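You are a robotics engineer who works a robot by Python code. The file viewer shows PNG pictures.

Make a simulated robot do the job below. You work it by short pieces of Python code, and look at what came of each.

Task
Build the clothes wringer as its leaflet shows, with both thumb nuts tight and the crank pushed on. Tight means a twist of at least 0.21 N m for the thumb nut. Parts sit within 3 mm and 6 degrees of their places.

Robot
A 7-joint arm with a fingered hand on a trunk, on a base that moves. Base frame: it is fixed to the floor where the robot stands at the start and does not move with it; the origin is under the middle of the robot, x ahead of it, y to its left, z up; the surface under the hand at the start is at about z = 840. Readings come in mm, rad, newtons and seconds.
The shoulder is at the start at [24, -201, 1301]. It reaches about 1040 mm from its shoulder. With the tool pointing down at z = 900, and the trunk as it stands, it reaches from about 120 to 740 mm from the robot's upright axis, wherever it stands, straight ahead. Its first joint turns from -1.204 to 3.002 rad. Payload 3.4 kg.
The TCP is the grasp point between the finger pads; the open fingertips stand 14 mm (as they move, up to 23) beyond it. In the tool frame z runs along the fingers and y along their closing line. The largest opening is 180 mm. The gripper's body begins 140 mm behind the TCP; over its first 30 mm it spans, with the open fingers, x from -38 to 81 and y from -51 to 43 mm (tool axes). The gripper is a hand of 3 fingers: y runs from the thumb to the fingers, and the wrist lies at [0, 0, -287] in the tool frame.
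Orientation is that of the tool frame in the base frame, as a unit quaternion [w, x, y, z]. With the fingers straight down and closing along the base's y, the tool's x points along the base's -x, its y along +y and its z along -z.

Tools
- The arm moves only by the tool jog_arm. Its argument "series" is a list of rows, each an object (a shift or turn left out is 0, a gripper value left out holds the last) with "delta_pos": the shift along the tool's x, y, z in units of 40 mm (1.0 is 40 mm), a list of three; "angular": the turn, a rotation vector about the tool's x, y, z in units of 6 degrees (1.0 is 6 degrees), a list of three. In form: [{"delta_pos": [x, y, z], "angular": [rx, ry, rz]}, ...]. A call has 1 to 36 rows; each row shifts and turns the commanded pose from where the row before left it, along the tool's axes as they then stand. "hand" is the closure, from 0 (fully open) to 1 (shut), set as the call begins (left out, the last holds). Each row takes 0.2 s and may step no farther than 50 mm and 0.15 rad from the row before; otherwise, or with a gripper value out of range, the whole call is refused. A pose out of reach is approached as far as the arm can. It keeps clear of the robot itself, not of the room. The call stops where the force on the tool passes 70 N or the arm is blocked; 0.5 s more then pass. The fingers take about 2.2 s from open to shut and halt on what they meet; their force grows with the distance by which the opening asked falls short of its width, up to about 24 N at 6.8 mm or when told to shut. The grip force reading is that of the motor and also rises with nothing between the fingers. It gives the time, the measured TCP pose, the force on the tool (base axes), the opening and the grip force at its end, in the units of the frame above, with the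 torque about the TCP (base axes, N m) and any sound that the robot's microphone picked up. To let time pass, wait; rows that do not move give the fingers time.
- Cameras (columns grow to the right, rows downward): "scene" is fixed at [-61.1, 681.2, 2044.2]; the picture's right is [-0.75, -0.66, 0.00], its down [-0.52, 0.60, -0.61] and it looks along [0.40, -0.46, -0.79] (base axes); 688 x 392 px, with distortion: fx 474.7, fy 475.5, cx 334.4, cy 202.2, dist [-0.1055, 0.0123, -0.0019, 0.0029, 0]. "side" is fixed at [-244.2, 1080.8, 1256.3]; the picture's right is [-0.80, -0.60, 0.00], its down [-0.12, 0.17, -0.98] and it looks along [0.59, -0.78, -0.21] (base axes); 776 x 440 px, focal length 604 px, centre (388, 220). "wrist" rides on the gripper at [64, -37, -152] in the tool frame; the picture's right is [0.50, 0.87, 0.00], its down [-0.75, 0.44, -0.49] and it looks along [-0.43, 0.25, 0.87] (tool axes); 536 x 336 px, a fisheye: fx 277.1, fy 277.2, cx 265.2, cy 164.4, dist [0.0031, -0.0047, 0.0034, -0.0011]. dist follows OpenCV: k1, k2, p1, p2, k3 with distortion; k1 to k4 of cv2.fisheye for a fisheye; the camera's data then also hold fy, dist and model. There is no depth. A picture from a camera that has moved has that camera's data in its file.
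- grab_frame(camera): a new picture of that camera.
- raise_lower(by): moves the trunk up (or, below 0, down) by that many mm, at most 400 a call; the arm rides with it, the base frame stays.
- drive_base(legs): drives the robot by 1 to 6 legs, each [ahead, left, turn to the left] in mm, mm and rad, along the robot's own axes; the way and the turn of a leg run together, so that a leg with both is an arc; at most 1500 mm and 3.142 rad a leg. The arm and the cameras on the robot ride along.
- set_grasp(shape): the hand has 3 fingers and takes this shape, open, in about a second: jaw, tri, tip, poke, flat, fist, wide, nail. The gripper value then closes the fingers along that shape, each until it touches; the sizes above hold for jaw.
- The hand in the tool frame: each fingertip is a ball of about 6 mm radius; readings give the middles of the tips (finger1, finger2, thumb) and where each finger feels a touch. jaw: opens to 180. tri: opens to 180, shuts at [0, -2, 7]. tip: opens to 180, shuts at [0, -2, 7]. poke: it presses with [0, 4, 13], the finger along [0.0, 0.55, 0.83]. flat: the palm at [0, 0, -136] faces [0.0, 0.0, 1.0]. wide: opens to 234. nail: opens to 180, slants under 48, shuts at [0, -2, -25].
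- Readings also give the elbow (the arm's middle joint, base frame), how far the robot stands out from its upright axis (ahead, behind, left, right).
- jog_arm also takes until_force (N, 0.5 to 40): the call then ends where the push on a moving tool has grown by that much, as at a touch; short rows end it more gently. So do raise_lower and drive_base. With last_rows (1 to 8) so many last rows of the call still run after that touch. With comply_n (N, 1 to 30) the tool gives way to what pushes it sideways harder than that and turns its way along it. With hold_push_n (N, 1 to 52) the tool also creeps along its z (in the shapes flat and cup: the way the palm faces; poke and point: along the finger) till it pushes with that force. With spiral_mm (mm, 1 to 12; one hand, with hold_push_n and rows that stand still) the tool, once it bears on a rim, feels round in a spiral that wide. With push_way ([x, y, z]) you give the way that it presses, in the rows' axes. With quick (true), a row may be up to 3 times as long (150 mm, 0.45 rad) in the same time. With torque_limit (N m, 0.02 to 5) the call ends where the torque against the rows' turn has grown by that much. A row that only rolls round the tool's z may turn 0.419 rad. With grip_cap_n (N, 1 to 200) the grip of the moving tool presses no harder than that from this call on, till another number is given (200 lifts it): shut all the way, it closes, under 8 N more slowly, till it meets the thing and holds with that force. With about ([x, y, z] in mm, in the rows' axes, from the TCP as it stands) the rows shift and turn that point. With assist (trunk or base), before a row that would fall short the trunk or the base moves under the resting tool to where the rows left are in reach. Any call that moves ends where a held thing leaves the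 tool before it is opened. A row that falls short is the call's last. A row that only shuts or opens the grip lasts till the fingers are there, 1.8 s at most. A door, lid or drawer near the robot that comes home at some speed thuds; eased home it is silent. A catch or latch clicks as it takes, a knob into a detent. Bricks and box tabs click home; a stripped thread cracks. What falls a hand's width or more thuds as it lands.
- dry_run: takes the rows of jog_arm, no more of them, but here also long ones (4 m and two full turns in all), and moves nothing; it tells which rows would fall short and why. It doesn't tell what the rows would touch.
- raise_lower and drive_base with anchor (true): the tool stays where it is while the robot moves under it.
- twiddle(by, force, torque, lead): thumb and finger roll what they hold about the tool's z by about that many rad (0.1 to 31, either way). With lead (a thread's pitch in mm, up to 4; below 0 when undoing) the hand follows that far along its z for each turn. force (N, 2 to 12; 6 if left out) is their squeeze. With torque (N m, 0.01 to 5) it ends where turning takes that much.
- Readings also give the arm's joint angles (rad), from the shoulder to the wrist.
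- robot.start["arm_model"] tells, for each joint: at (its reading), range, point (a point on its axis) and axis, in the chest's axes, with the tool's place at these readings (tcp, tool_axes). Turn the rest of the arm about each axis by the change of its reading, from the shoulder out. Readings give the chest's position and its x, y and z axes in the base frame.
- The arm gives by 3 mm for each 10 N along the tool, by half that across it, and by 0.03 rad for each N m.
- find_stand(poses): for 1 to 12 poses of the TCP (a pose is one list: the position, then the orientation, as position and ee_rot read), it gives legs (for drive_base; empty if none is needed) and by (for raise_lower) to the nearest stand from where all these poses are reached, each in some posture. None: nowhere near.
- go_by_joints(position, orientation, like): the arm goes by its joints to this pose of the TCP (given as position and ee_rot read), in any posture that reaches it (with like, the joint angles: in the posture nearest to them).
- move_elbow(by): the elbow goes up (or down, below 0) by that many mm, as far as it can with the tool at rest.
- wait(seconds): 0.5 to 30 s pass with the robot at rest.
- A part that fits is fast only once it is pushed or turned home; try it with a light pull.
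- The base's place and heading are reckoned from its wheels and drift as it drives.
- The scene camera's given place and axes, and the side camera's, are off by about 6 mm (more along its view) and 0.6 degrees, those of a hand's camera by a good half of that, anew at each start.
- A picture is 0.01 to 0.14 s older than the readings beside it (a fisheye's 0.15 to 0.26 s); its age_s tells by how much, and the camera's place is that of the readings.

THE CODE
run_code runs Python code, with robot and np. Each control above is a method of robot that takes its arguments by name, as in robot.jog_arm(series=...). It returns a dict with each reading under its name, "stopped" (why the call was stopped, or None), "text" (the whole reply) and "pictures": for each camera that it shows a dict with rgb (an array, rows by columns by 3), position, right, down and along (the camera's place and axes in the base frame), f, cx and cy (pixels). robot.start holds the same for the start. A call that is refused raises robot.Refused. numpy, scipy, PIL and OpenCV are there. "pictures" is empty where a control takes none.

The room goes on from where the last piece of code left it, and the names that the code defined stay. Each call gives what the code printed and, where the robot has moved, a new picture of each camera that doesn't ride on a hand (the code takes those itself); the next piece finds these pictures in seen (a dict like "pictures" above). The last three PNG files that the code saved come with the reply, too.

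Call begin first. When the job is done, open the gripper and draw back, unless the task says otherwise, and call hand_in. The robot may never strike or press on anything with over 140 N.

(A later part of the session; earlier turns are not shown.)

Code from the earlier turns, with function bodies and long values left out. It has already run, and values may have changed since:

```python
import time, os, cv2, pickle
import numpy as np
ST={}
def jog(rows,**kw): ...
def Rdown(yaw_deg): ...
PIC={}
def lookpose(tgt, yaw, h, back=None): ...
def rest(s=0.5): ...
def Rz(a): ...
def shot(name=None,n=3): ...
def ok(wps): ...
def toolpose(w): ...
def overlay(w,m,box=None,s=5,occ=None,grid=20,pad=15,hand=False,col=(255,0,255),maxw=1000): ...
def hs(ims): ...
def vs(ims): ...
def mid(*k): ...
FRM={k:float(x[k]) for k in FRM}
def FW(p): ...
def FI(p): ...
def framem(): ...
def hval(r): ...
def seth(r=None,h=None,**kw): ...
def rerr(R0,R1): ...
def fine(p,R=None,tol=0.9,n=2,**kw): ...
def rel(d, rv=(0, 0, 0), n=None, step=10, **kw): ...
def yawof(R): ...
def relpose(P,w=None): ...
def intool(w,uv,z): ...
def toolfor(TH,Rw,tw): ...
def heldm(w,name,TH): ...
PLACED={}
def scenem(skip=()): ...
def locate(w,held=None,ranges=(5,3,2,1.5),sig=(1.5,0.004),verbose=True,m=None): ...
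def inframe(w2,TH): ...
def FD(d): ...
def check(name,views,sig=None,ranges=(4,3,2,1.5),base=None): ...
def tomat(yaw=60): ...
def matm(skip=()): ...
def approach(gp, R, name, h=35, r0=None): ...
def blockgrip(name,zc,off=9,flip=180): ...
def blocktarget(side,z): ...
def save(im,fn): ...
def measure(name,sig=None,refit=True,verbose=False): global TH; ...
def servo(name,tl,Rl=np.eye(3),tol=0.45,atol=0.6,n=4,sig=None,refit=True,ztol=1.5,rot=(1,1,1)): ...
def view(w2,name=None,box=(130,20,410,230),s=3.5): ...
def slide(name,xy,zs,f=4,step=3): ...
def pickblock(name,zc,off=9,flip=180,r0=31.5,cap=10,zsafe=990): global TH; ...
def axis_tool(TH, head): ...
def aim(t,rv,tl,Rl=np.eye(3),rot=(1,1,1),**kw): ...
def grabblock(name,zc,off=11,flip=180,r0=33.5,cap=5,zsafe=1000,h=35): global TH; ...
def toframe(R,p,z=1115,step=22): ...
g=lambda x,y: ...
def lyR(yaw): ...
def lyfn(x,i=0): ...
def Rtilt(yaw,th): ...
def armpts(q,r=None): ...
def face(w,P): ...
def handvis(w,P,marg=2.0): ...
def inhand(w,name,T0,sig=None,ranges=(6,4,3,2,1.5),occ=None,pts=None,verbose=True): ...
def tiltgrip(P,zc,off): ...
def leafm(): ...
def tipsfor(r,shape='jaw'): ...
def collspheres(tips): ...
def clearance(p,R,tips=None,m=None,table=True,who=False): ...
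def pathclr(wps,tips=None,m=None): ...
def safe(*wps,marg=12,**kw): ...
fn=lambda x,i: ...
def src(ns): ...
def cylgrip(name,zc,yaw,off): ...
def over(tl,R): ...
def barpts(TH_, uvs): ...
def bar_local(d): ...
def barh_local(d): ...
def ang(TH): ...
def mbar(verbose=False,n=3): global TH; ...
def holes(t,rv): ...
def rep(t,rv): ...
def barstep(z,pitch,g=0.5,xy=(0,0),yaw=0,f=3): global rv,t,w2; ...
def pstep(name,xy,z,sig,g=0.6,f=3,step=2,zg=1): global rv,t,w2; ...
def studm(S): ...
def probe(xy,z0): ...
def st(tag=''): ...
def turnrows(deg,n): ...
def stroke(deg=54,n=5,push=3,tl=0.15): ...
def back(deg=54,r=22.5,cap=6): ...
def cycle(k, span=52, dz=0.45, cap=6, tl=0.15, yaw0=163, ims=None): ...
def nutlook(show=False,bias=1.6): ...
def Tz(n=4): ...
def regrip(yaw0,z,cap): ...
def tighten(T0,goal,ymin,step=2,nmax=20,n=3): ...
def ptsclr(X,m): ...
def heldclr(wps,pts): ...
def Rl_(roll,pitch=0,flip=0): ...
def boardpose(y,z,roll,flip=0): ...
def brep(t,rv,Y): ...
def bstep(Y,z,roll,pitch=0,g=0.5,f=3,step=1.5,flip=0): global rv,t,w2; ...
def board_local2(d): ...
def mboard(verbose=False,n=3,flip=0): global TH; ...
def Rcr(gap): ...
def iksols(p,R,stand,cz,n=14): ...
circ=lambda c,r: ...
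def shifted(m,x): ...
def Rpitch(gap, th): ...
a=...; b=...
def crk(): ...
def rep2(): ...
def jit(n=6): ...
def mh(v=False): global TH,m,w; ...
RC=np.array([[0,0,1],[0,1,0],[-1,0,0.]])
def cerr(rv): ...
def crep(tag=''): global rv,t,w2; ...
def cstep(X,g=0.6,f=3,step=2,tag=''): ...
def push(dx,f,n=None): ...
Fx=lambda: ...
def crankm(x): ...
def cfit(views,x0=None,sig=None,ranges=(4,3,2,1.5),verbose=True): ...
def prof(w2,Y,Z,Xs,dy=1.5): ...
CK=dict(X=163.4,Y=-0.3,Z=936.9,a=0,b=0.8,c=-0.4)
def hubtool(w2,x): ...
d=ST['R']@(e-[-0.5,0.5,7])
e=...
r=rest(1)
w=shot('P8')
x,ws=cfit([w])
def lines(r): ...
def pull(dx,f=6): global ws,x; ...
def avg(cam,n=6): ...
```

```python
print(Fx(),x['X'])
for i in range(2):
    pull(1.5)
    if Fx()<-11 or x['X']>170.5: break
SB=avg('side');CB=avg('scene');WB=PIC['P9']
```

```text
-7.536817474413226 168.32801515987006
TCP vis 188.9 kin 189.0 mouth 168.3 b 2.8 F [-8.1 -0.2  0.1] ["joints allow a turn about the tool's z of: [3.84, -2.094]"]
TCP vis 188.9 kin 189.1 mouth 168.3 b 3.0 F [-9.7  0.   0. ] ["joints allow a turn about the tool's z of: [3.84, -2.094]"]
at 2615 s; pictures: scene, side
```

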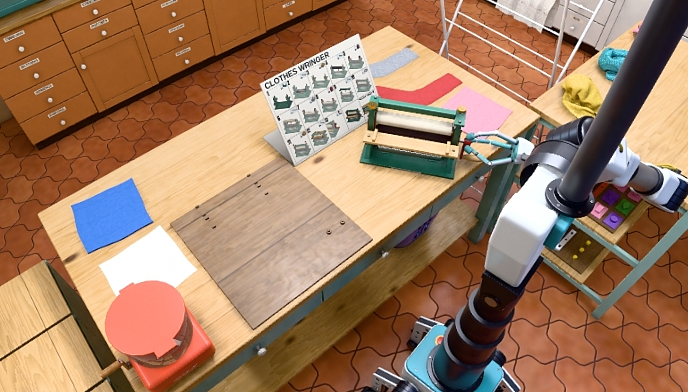

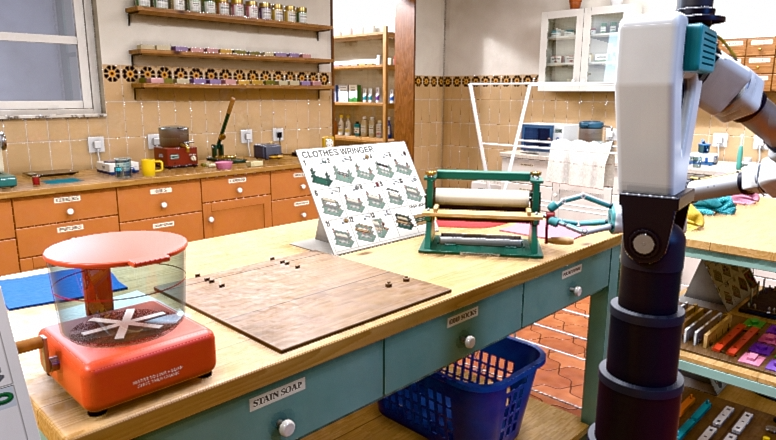

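```python
for i in range(12):
    pull(-3.0 if i<3 else -2.0,f=8)
    if Fx()>12.5: break
SC=avg('side')
d=(SC['rgb']-SB['rgb'])
im=np.vstack([SB['rgb'][160:265,405:600],SC['rgb'][160:265,405:600],np.clip(128+3*d[160:265,405:600],0,255)]).astype(np.uint8)
save(cv2.resize(im,None,fx=3.3,fy=3.3,interpolation=cv2.INTER_CUBIC),'a.png')
```

```text
TCP vis 188.7 kin 188.7 mouth 168.4 b 2.8 F [-6.6 -1.  -0.2] ["joints allow a turn about the tool's z of: [3.84, -2.094]"]
TCP vis 188.1 kin 188.4 mouth 168.4 b 3.0 F [-2.4 -1.   0.2] ["joints allow a turn about the tool's z of: [3.84, -2.094]"]
TCP vis 187.1 kin 188.1 mouth 168.2 b 3.4 F [ 2.7 -1.   0.3] ["joints allow a turn about the tool's z of: [3.84, -2.094]"]
TCP vis 186.4 kin 187.5 mouth 167.6 b 3.1 F [ 4.9 -0.8  1. ] ["joints allow a turn about the tool's z of: [3.84, -2.094]"]
TCP vis 184.8 kin 185.6 mouth 166.3 b 3.1 F [ 6.5 -1.2  1.2] ["joints allow a turn about the tool's z of: [3.84, -2.094]"]
TCP vis 182.8 kin 183.7 mouth 164.4 b 2.9 F [ 6.1 -0.5  1.4] ["joints allow a turn about the tool's z of: [3.84, -2.094]"]
TCP vis 181.6 kin 181.9 mouth 163.5 b 3.0 F [ 7.3 -1.2  1.6] ["joints allow a turn about the tool's z of: [3.84, -2.094]"]
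TCP vis 180.9 kin 179.6 mouth 163.6 b 3.3 F [ 9.7 -1.5  2. ] ["joints allow a turn about the tool's z of: [3.84, -2.094]"]
TCP vis 180.2 kin 179.0 mouth 163.2 b 3.1 F [13.6 -1.3  2.9] ["joints allow a turn about the tool's z of: [3.84, -2.094]"]
at 2637 s; pictures: scene, side, a.png
```

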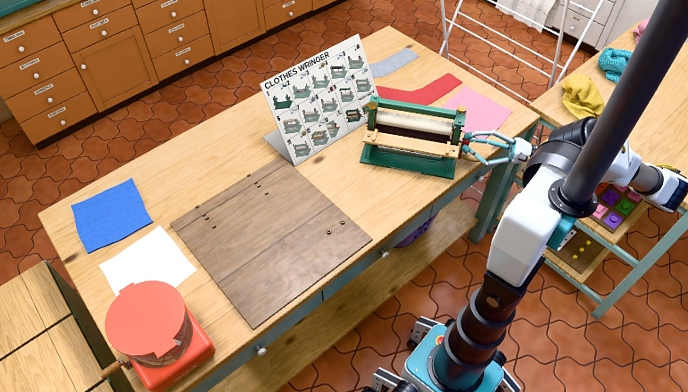

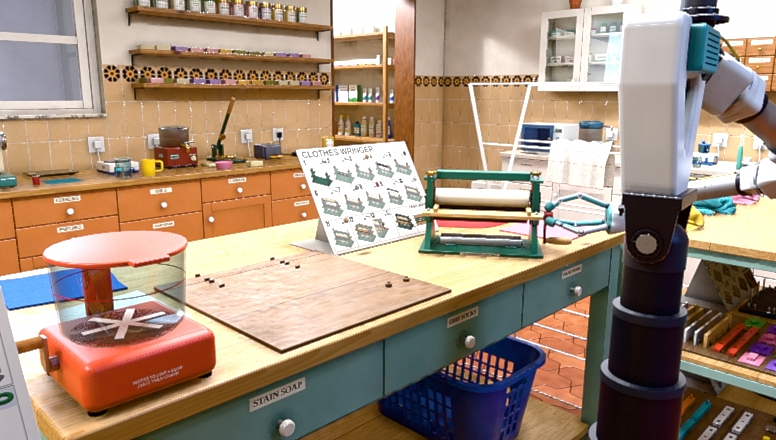

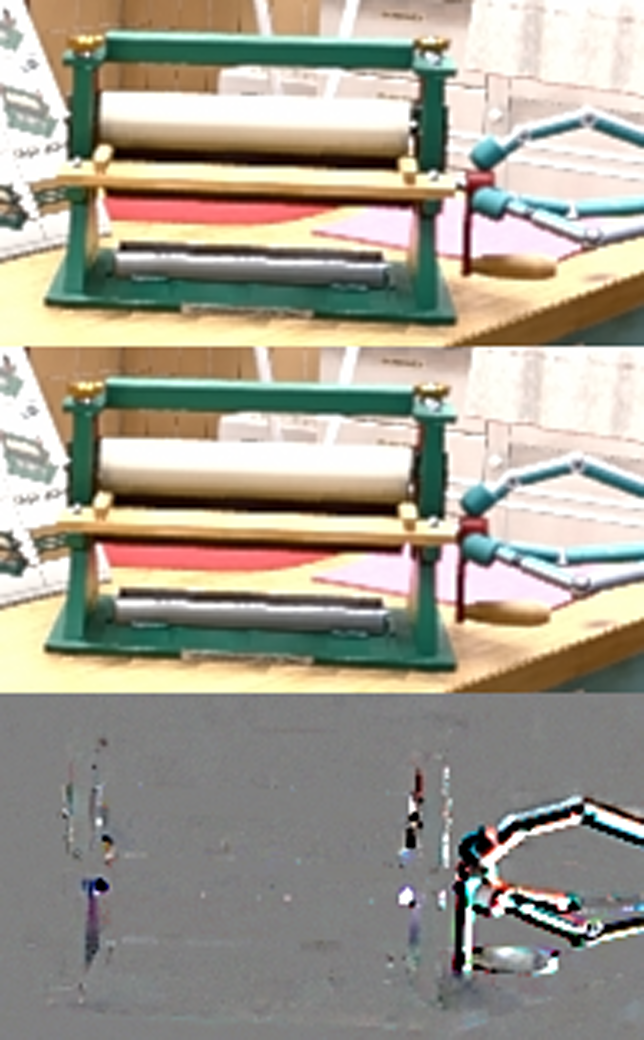

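```python
for i in range(14):
    F=Fx()
    if x['X']>165.4: break
    pull(3.0 if F>2 else (1.5 if F>-3 else 1.0),f=8)
for i in range(4):
    F=Fx()
    if abs(F)<1.5: break
    pull(np.clip(F*0.45,-2,2),f=8)
print(ST['r']['mean force'],ST['r']['wrist_torque'],x)
```

```text
TCP vis 180.8 kin 179.5 mouth 163.4 b 3.3 F [ 8.5 -0.5  2. ] ["joints allow a turn about the tool's z of: [3.84, -2.094]"]
TCP vis 181.1 kin 179.9 mouth 163.2 b 3.4 F [ 4.8 -1.1  0.7] ["joints allow a turn about the tool's z of: [3.84, -2.094]"]
TCP vis 182.0 kin 183.3 mouth 163.3 b 2.9 F [1.  0.6 0.1] ["joints allow a turn about the tool's z of: [3.84, -2.094]"]
TCP vis 182.7 kin 182.9 mouth 163.4 b 3.2 F [-2.   0.7  0.2] ["joints allow a turn about the tool's z of: [3.84, -2.094]"]
TCP vis 182.9 kin 183.1 mouth 163.6 b 2.8 F [-4.  -0.2  0. ] ["joints allow a turn about the tool's z of: [3.84, -2.094]"]
TCP vis 183.6 kin 184.1 mouth 164.1 b 3.0 F [-4.9 -0.2  0.1] ["joints allow a turn about the tool's z of: [3.84, -2.094]"]
TCP vis 184.3 kin 184.8 mouth 164.7 b 2.9 F [-5.3 -0.2  0.3] ["joints allow a turn about the tool's z of: [3.84, -2.094]"]
TCP vis 185.4 kin 186.2 mouth 165.6 b 2.9 F [-5.3 -0.2  0.1] ["joints allow a turn about the tool's z of: [3.84, -2.094]"]
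TCP vis 185.5 kin 185.9 mouth 165.9 b 2.7 F [-1.9 -1.2  0.3] ["joints allow a turn about the tool's z of: [3.84, -2.094]"]
TCP vis 185.1 kin 185.9 mouth 166.0 b 2.8 F [0.  0.7 0.4] ["joints allow a turn about the tool's z of: [3.84, -2.094]"]
[0.22, -0.56, 0.43] [0.03, -0.01, 0.02] {'X': np.float64(165.98448532235204), 'Y': np.float64(0.6337611990279473), 'Z': np.float64(936.691353557966), 'a': np.float64(-1.145503993803781), 'b': np.float64(2.8495996836618342), 'c': np.float64(-0.6244031902125152)}
at 2661 s; pictures: scene, side
```

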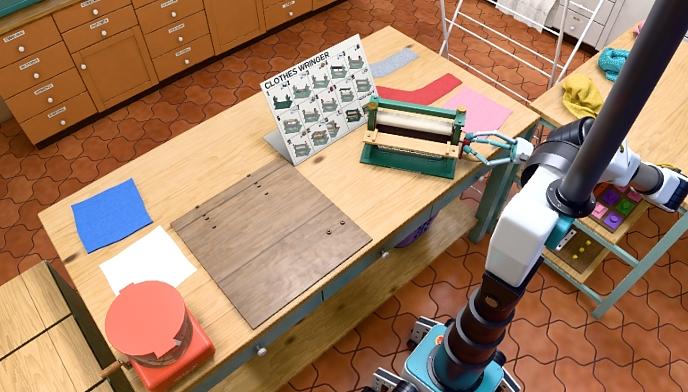

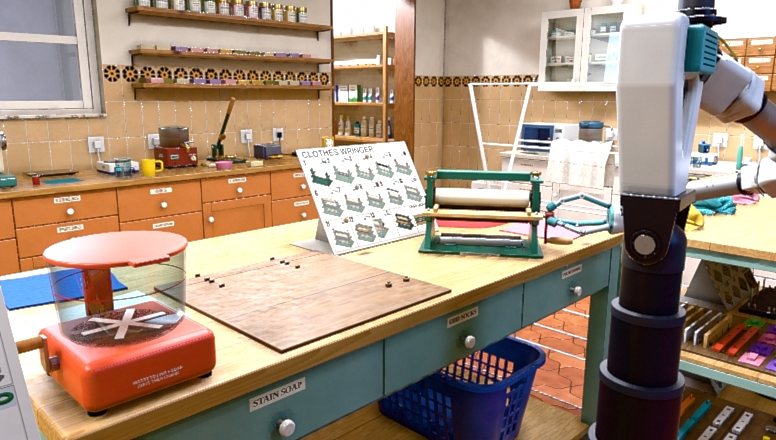

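```python
CK=dict(CK,X=165.9);PLACED['crank']=(RC,np.array([165.9,-0.3,936.9]));PLACED['dark']=(np.eye(3),np.array([0.2,-0.3,937.]))
r=seth(28);st('open')
r=rel(FD([25,0,0]),step=4,until_force=3);st('back');r=rel(FD([55,0,0]),step=10);rest(1);st('back')
seth(50);w=shot('Q0')
wpsB=[(FW([275,0,960]),Rcr(210)),(FW([275,0,1010]),Rpitch(210,70)),(FW([265,0,1040]),Rpitch(210,45)),(FW([250,0,1055]),Rpitch(210,20)),(FW([232,-20,1060]),Rpitch(210,0))]
print(pathclr(wpsB))
r=safe(*wpsB,marg=8);r=rest(2);print(r['joint angles'],r['elbow'])
w=shot('Q1');x,ws=cfit([w]);x,ws2=cfit([w,PIC['Q0']])
save(overlay(ws[0],scenem(skip=('crank',))+crankm(x),box=(200,0,450,200),s=4),'a.png')
```

```text
open z 937.8 xy [186.1  -0.5] yaw -62.7 F [0.6, -0.5, 0.3] [-0.17, 0.18, 0.1] T [-0.02, -0.03, -0.01] w 44.8 ff 0.1  
back z 937.9 xy [210.3  -0.2] yaw -62.7 F [0.3, 0.8, 0.0] None T [-0.02, -0.01, 0.01] w 44.8 ff 0.1  
back z 938.9 xy [267.8  -1.8] yaw -62.9 F [-0.4, 0.3, 0.3] [-0.09, -0.09, 0.05] T [0.01, -0.02, -0.02] w 44.8 ff 0.0  
[41.32 58.52 68.46 41.25 25.44]
[-0.028, 2.562, -0.454, 2.461, 2.142, -0.609, 0.941] [61.7, -418.4, 1629.2]
fit X=166.06(0.11) Y=0.05(0.27) Z=936.92(0.47) a=-0.13(0.41) b=0.30(0.21) c=-0.03(0.58) | n=233 med=0.24
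fit X=166.14(0.10) Y=0.37(0.14) Z=937.23(0.16) a=-0.24(0.23) b=0.44(0.19) c=-0.51(0.27) | n=523 med=0.45
at 2676 s; pictures: scene, side, a.png
```

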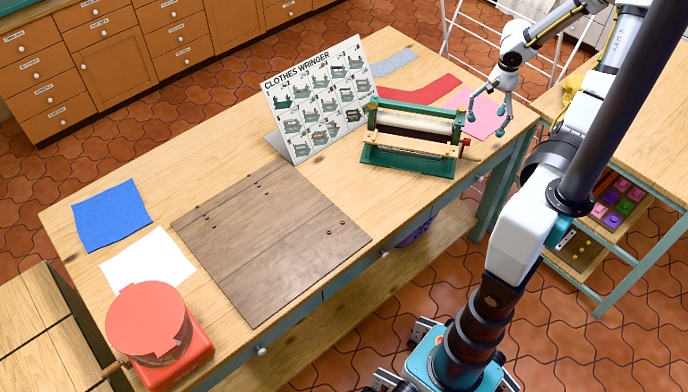

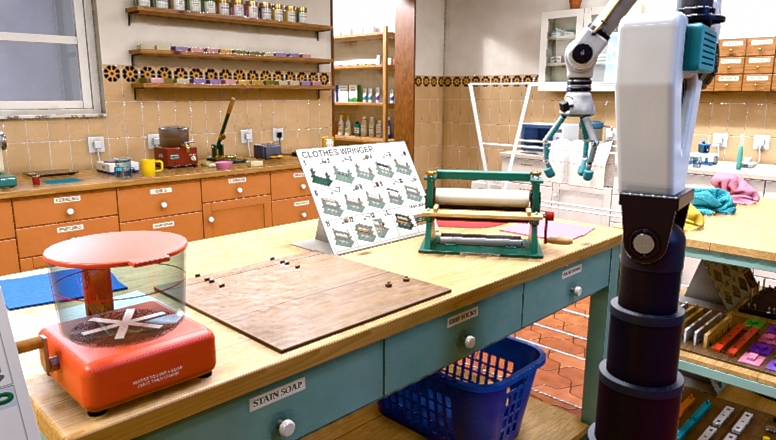

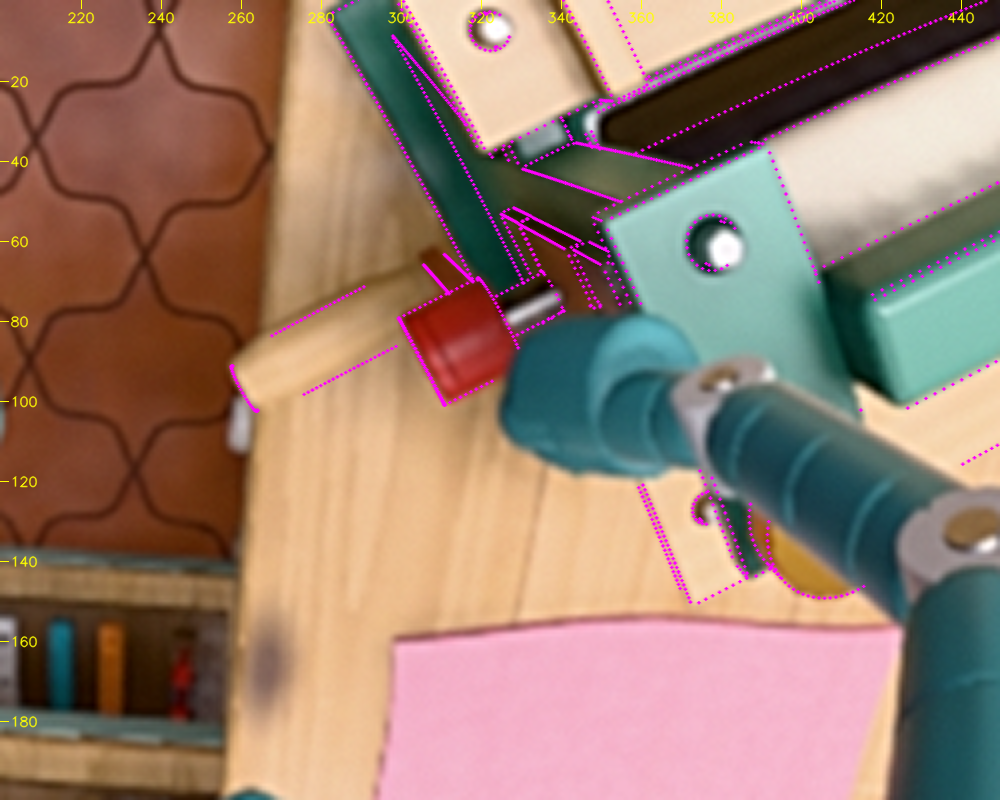

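```python
views=[PIC['Q1']]
seth(60)
r=safe((FW([235,-30,1110]),Rpitch(210,0)))
for i,(tgt,yw) in enumerate([((90,0,960),-10),((-90,0,960),-3),((-60,0,960),100),((90,0,960),110)]):
    p1,R1=lookpose(FW(tgt),yw,1115)
    try:
        r=safe((p1,R1));rest(2);views.append(shot('Z%d'%i))
    except Exception as ex: print(i,ex)
ims=[overlay(locate(w,verbose=False),scenem(),box=(60,0,480,300),s=1.25,grid=0) for w in views[1:]]
save(vs([hs(ims[:2]),hs(ims[2:])]) if len(ims)==4 else hs(ims),'a.png')
ims=[cv2.resize(w['rgb'][0:300,60:480],None,fx=1.25,fy=1.25,interpolation=cv2.INTER_CUBIC) for w in views[1:]]
save(vs([hs(ims[:2]),hs(ims[2:])]) if len(ims)==4 else hs(ims),'b.png')
for n in ['nut1','nut2','bar','board1','board2','cream','dark','tray']:
    print(n,PLACED[n][1].round(1),end=' ');check(n,views,sig=dict(x=1.5,y=1.5,z=1.5,a=1,b=1,c=1),ranges=(3,2,1.5))
```

```text
nut1 [-138.   -24.6 1038.4] fit x=-138.26(0.20) y=-24.79(0.18) z=1038.19(0.20) a=-0.38(0.73) b=0.18(0.74) c=-0.00(1.00) | n=259 med=0.33
nut2 [ 138.    24.6 1038.5] fit x=138.18(0.14) y=24.31(0.15) z=1039.16(0.17) a=-0.29(0.70) b=-0.64(0.70) c=0.00(1.00) | n=278 med=0.24
bar [   0.     0.2 1028.8] fit x=-0.05(0.07) y=0.47(0.05) z=1028.83(0.06) a=0.51(0.15) b=-0.02(0.04) c=-0.11(0.02) | n=2096 med=0.30
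board1 [  0.3 -66.  943.4] fit x=0.62(0.06) y=-66.38(0.07) z=943.63(0.13) a=0.44(0.34) b=0.13(0.07) c=-0.10(0.03) | n=1624 med=0.38
board2 [  0.3  66.2 943.4] fit x=0.53(0.11) y=66.09(0.07) z=943.87(0.21) a=-0.42(0.41) b=0.20(0.08) c=0.04(0.04) | n=1057 med=0.24
cream [ -1.   -0.3 981.9] fit x=-1.64(0.15) y=-0.33(0.06) z=981.33(0.17) a=0.00(1.00) b=-0.25(0.13) c=0.04(0.05) | n=577 med=0.14
dark [  0.2  -0.3 937. ] fit x=0.11(0.50) y=-0.01(0.09) z=938.09(0.28) a=0.00(1.00) b=-0.43(0.28) c=-0.02(0.09) | n=391 med=0.15
tray [  0.   -0.3 853.1] fit x=0.17(0.35) y=0.46(0.33) z=850.83(0.64) a=-0.43(0.85) b=1.13(0.36) c=0.11(0.09) | n=519 med=0.42
at 2698 s; pictures: scene, side, a.png, b.png
```

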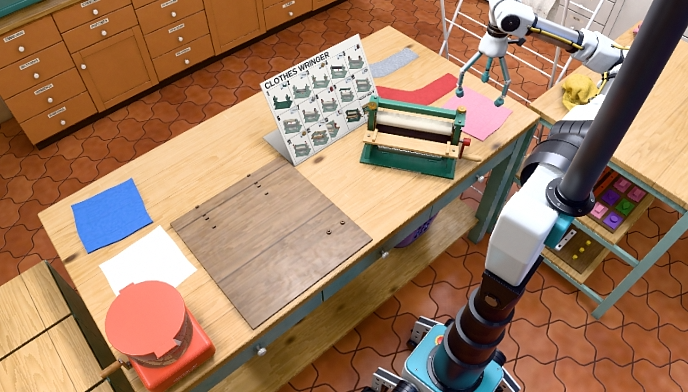

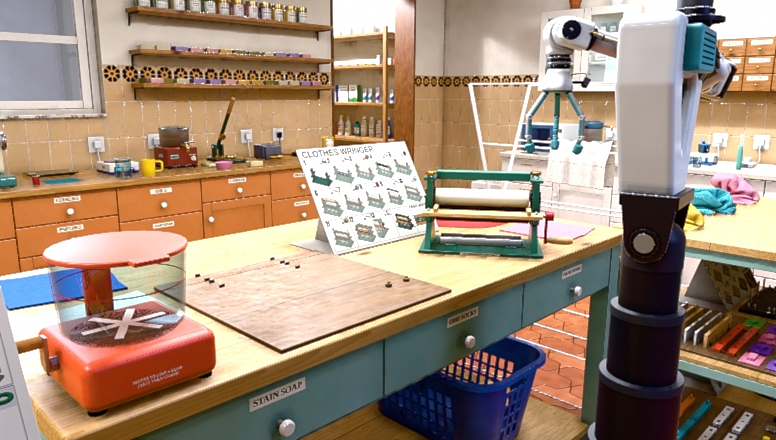

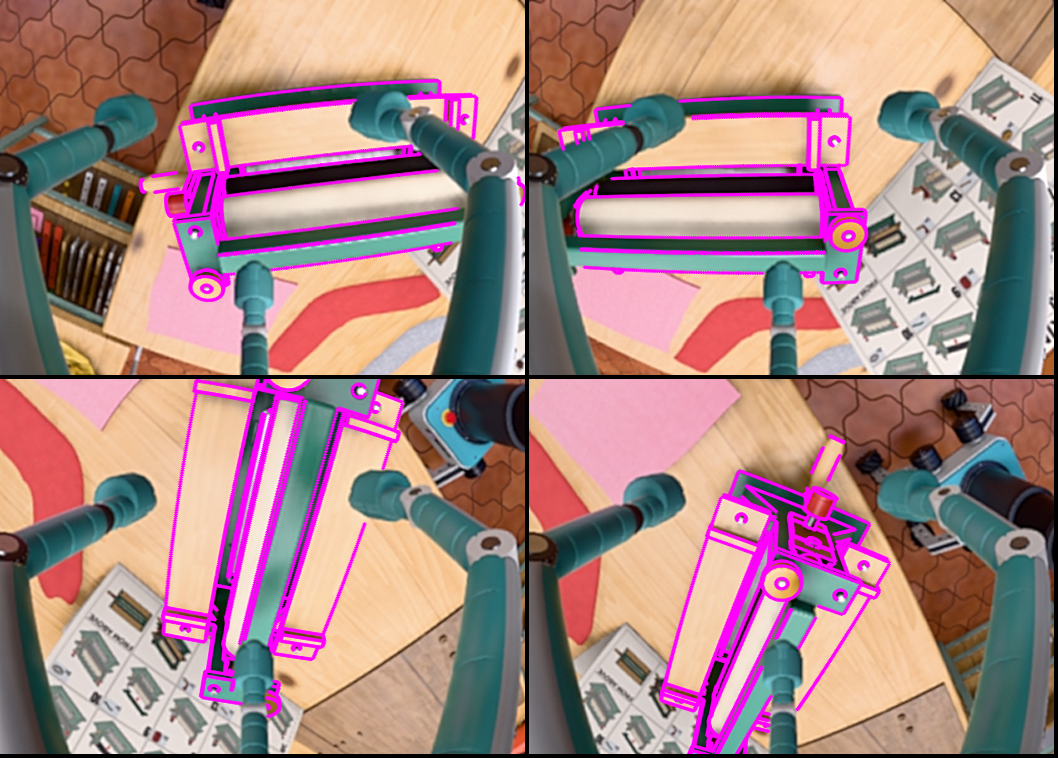

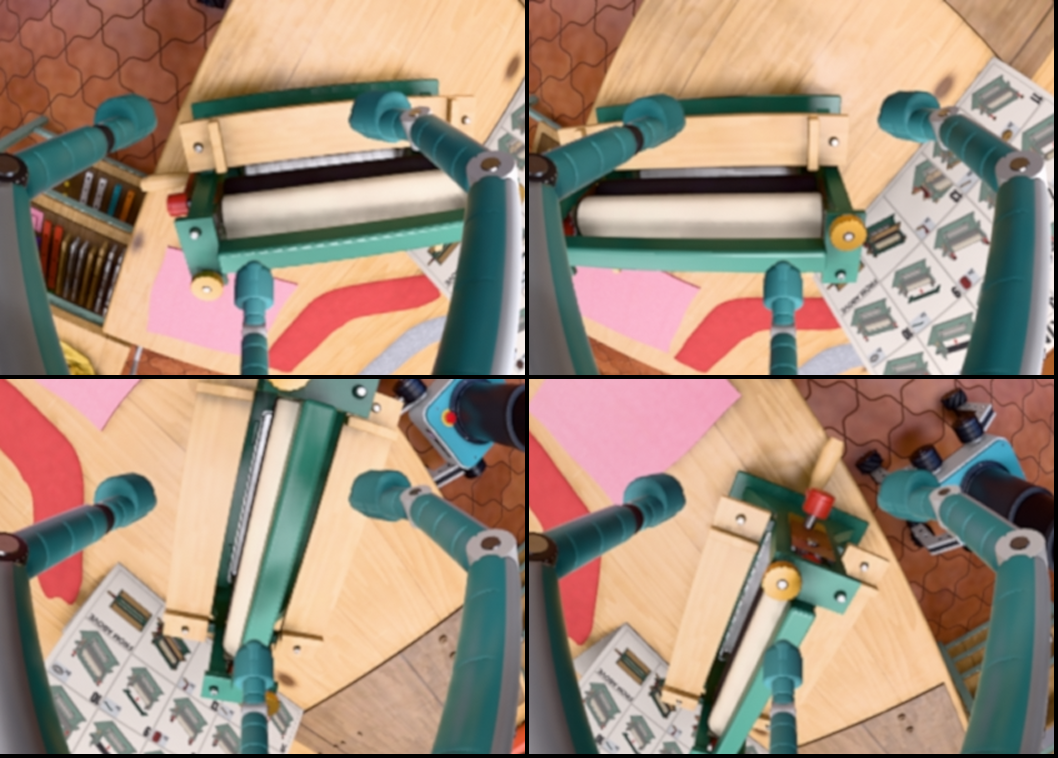

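```python
r=safe((np.array([430,-220,1130.]),Rdown(90)),(np.array([450,30,1100.]),Rdown(90)))
r=jog([{}],hand=0.0,grip_cap_n=200);r=rest(3);print(r['position'],r['width'],r['mean force'],r['elbow'],clearance(ST['p'],ST['R']))
a=avg('side',4);b=avg('scene',4)
save(cv2.resize(a['rgb'][150:275,395:600].astype(np.uint8),None,fx=5,fy=5,interpolation=cv2.INTER_CUBIC),'a.png')
save(cv2.resize(b['rgb'][70:200,340:510].astype(np.uint8),None,fx=6,fy=6,interpolation=cv2.INTER_CUBIC),'b.png')
s0=robot.start['pictures']['scene']['rgb'];save(np.vstack([s0,b['rgb'].astype(np.uint8)]),'c.png')
```

```text
DRY: would fall short: row 6 (row 6: joint 1, 2 at its end (1 is at the shoulder); short by 60.0 mm and 0.0 rad; another posture of the arm reaches the last pose; with assist the robot looks for a place from which the rows are in reach)
Traceback (most recent call last):
  File "code240", line 1, in <module>
    r=safe((np.array([430,-220,1130.]),Rdown(90)),(np.array([450,30,1100.]),Rdown(90)))
  File "code86", line 28, in safe
    return via(*wps,**kw)
  File "code33", line 5, in via
    if not ok(list(wps)): raise Exception('unreachable')
                          ^^^^^^^^^^^^^^^^^^^^^^^^^^^^^^
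Exception: unreachable
at 2698 s; pictures: scene, side
```

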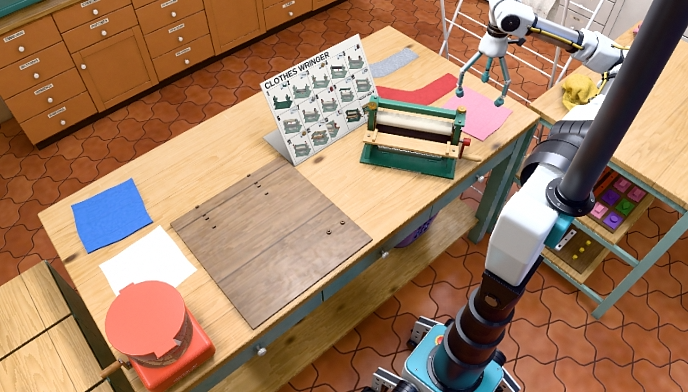

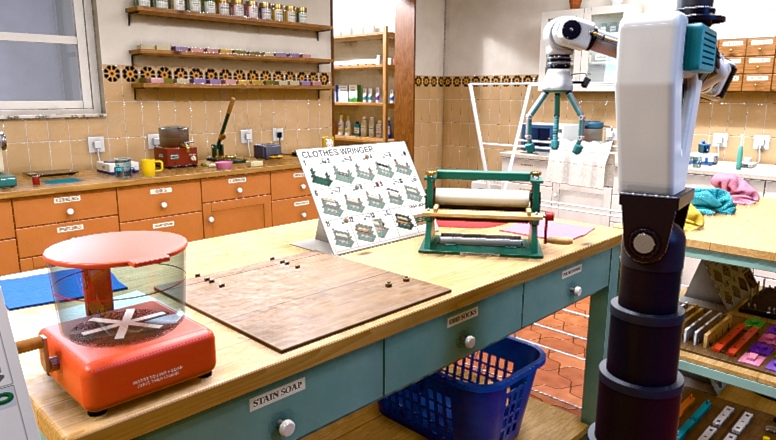

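```python
cands=[[(np.array([450,-220,1130.]),Rdown(90)),(np.array([520,30,1120.]),Rdown(90))],[(np.array([450,-220,1130.]),Rdown(90)),(np.array([480,-40,1140.]),Rdown(90))],[(np.array([430,-220,1140.]),Rdown(90)),(np.array([430,-100,1160.]),Rdown(90))],[(ST['p']+[0,0,90],ST['R'])]]
for wps in cands:
    if ok(wps) and pathclr(wps).min()>20: r=safe(*wps);break
r=jog([{}],hand=0.0,grip_cap_n=200);r=rest(3);print(r['position'],r['width'],r['mean force'],r['elbow'],clearance(ST['p'],ST['R']))
a=avg('side',4);b=avg('scene',4)
save(cv2.resize(a['rgb'][150:275,395:600].astype(np.uint8),None,fx=5,fy=5,interpolation=cv2.INTER_CUBIC),'a.png')
save(cv2.resize(b['rgb'][70:200,340:510].astype(np.uint8),None,fx=6,fy=6,interpolation=cv2.INTER_CUBIC),'b.png')
s0=robot.start['pictures']['scene']['rgb'];save(np.vstack([s0,b['rgb'].astype(np.uint8)]),'c.png')
```

```text
DRY: would fall short: row 6 (row 6: joint 1, 2 at its end (1 is at the shoulder); short by 82.0 mm and 0.0 rad; another posture of the arm reaches the last pose; with assist the robot looks for a place from which the rows are in reach)
[480.3, -40.0, 1141.3] 180.1 [0.12, 0.02, 0.09] [333.9, -372.3, 1443.8] 168.5880692239332
at 2706 s; pictures: scene, side, a.png, b.png, c.png
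```

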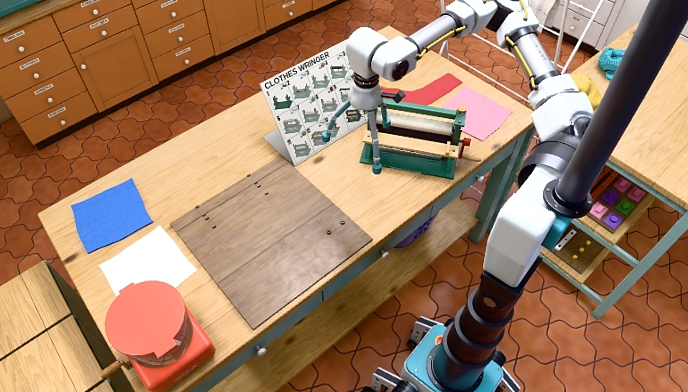

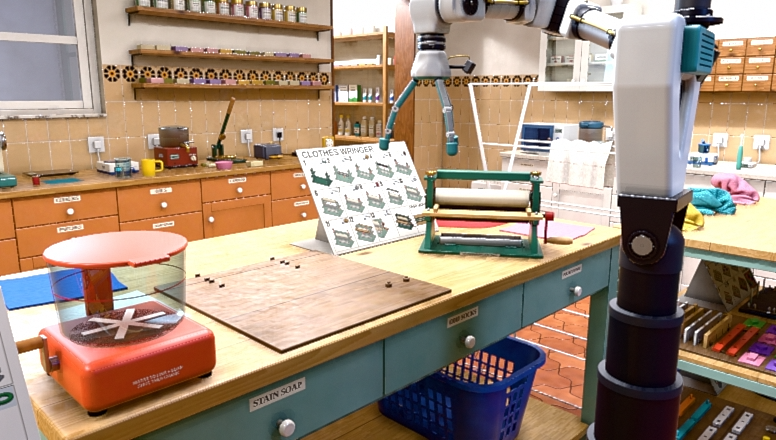

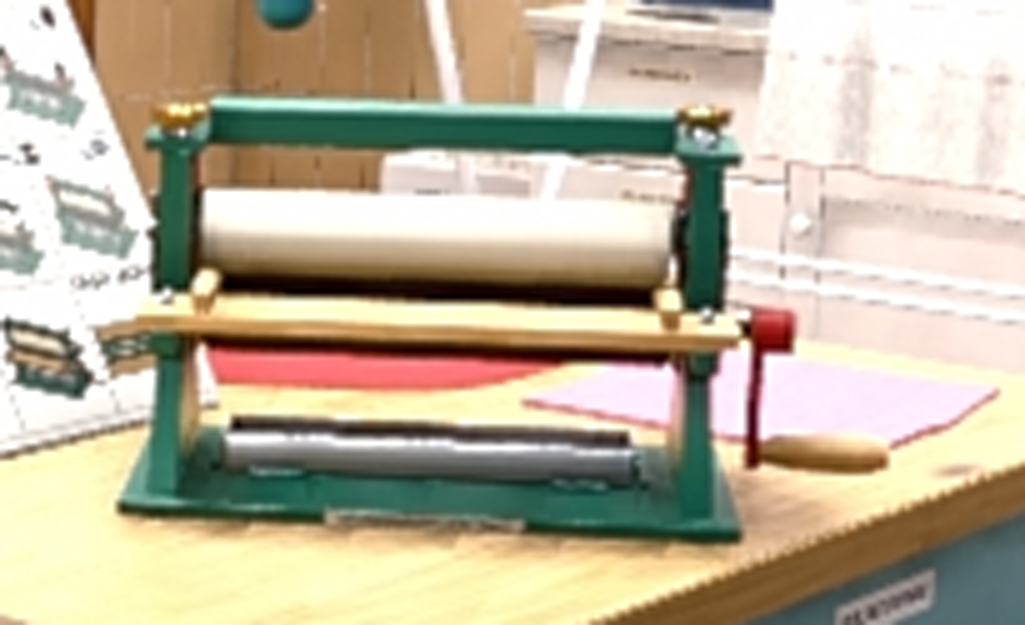

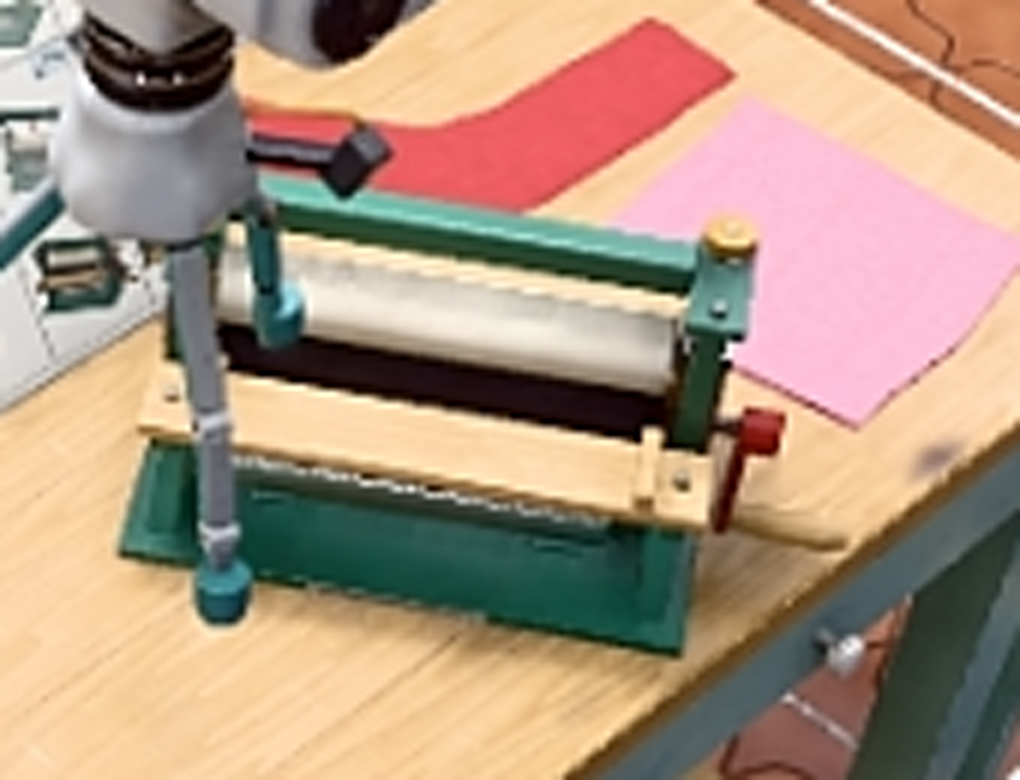

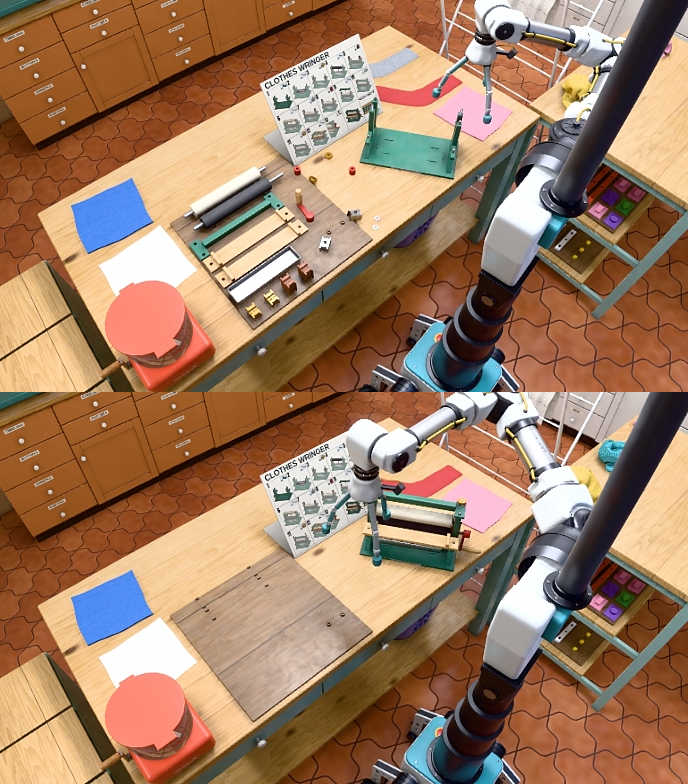

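Request:
hand_in()

```text
Handed in.
```

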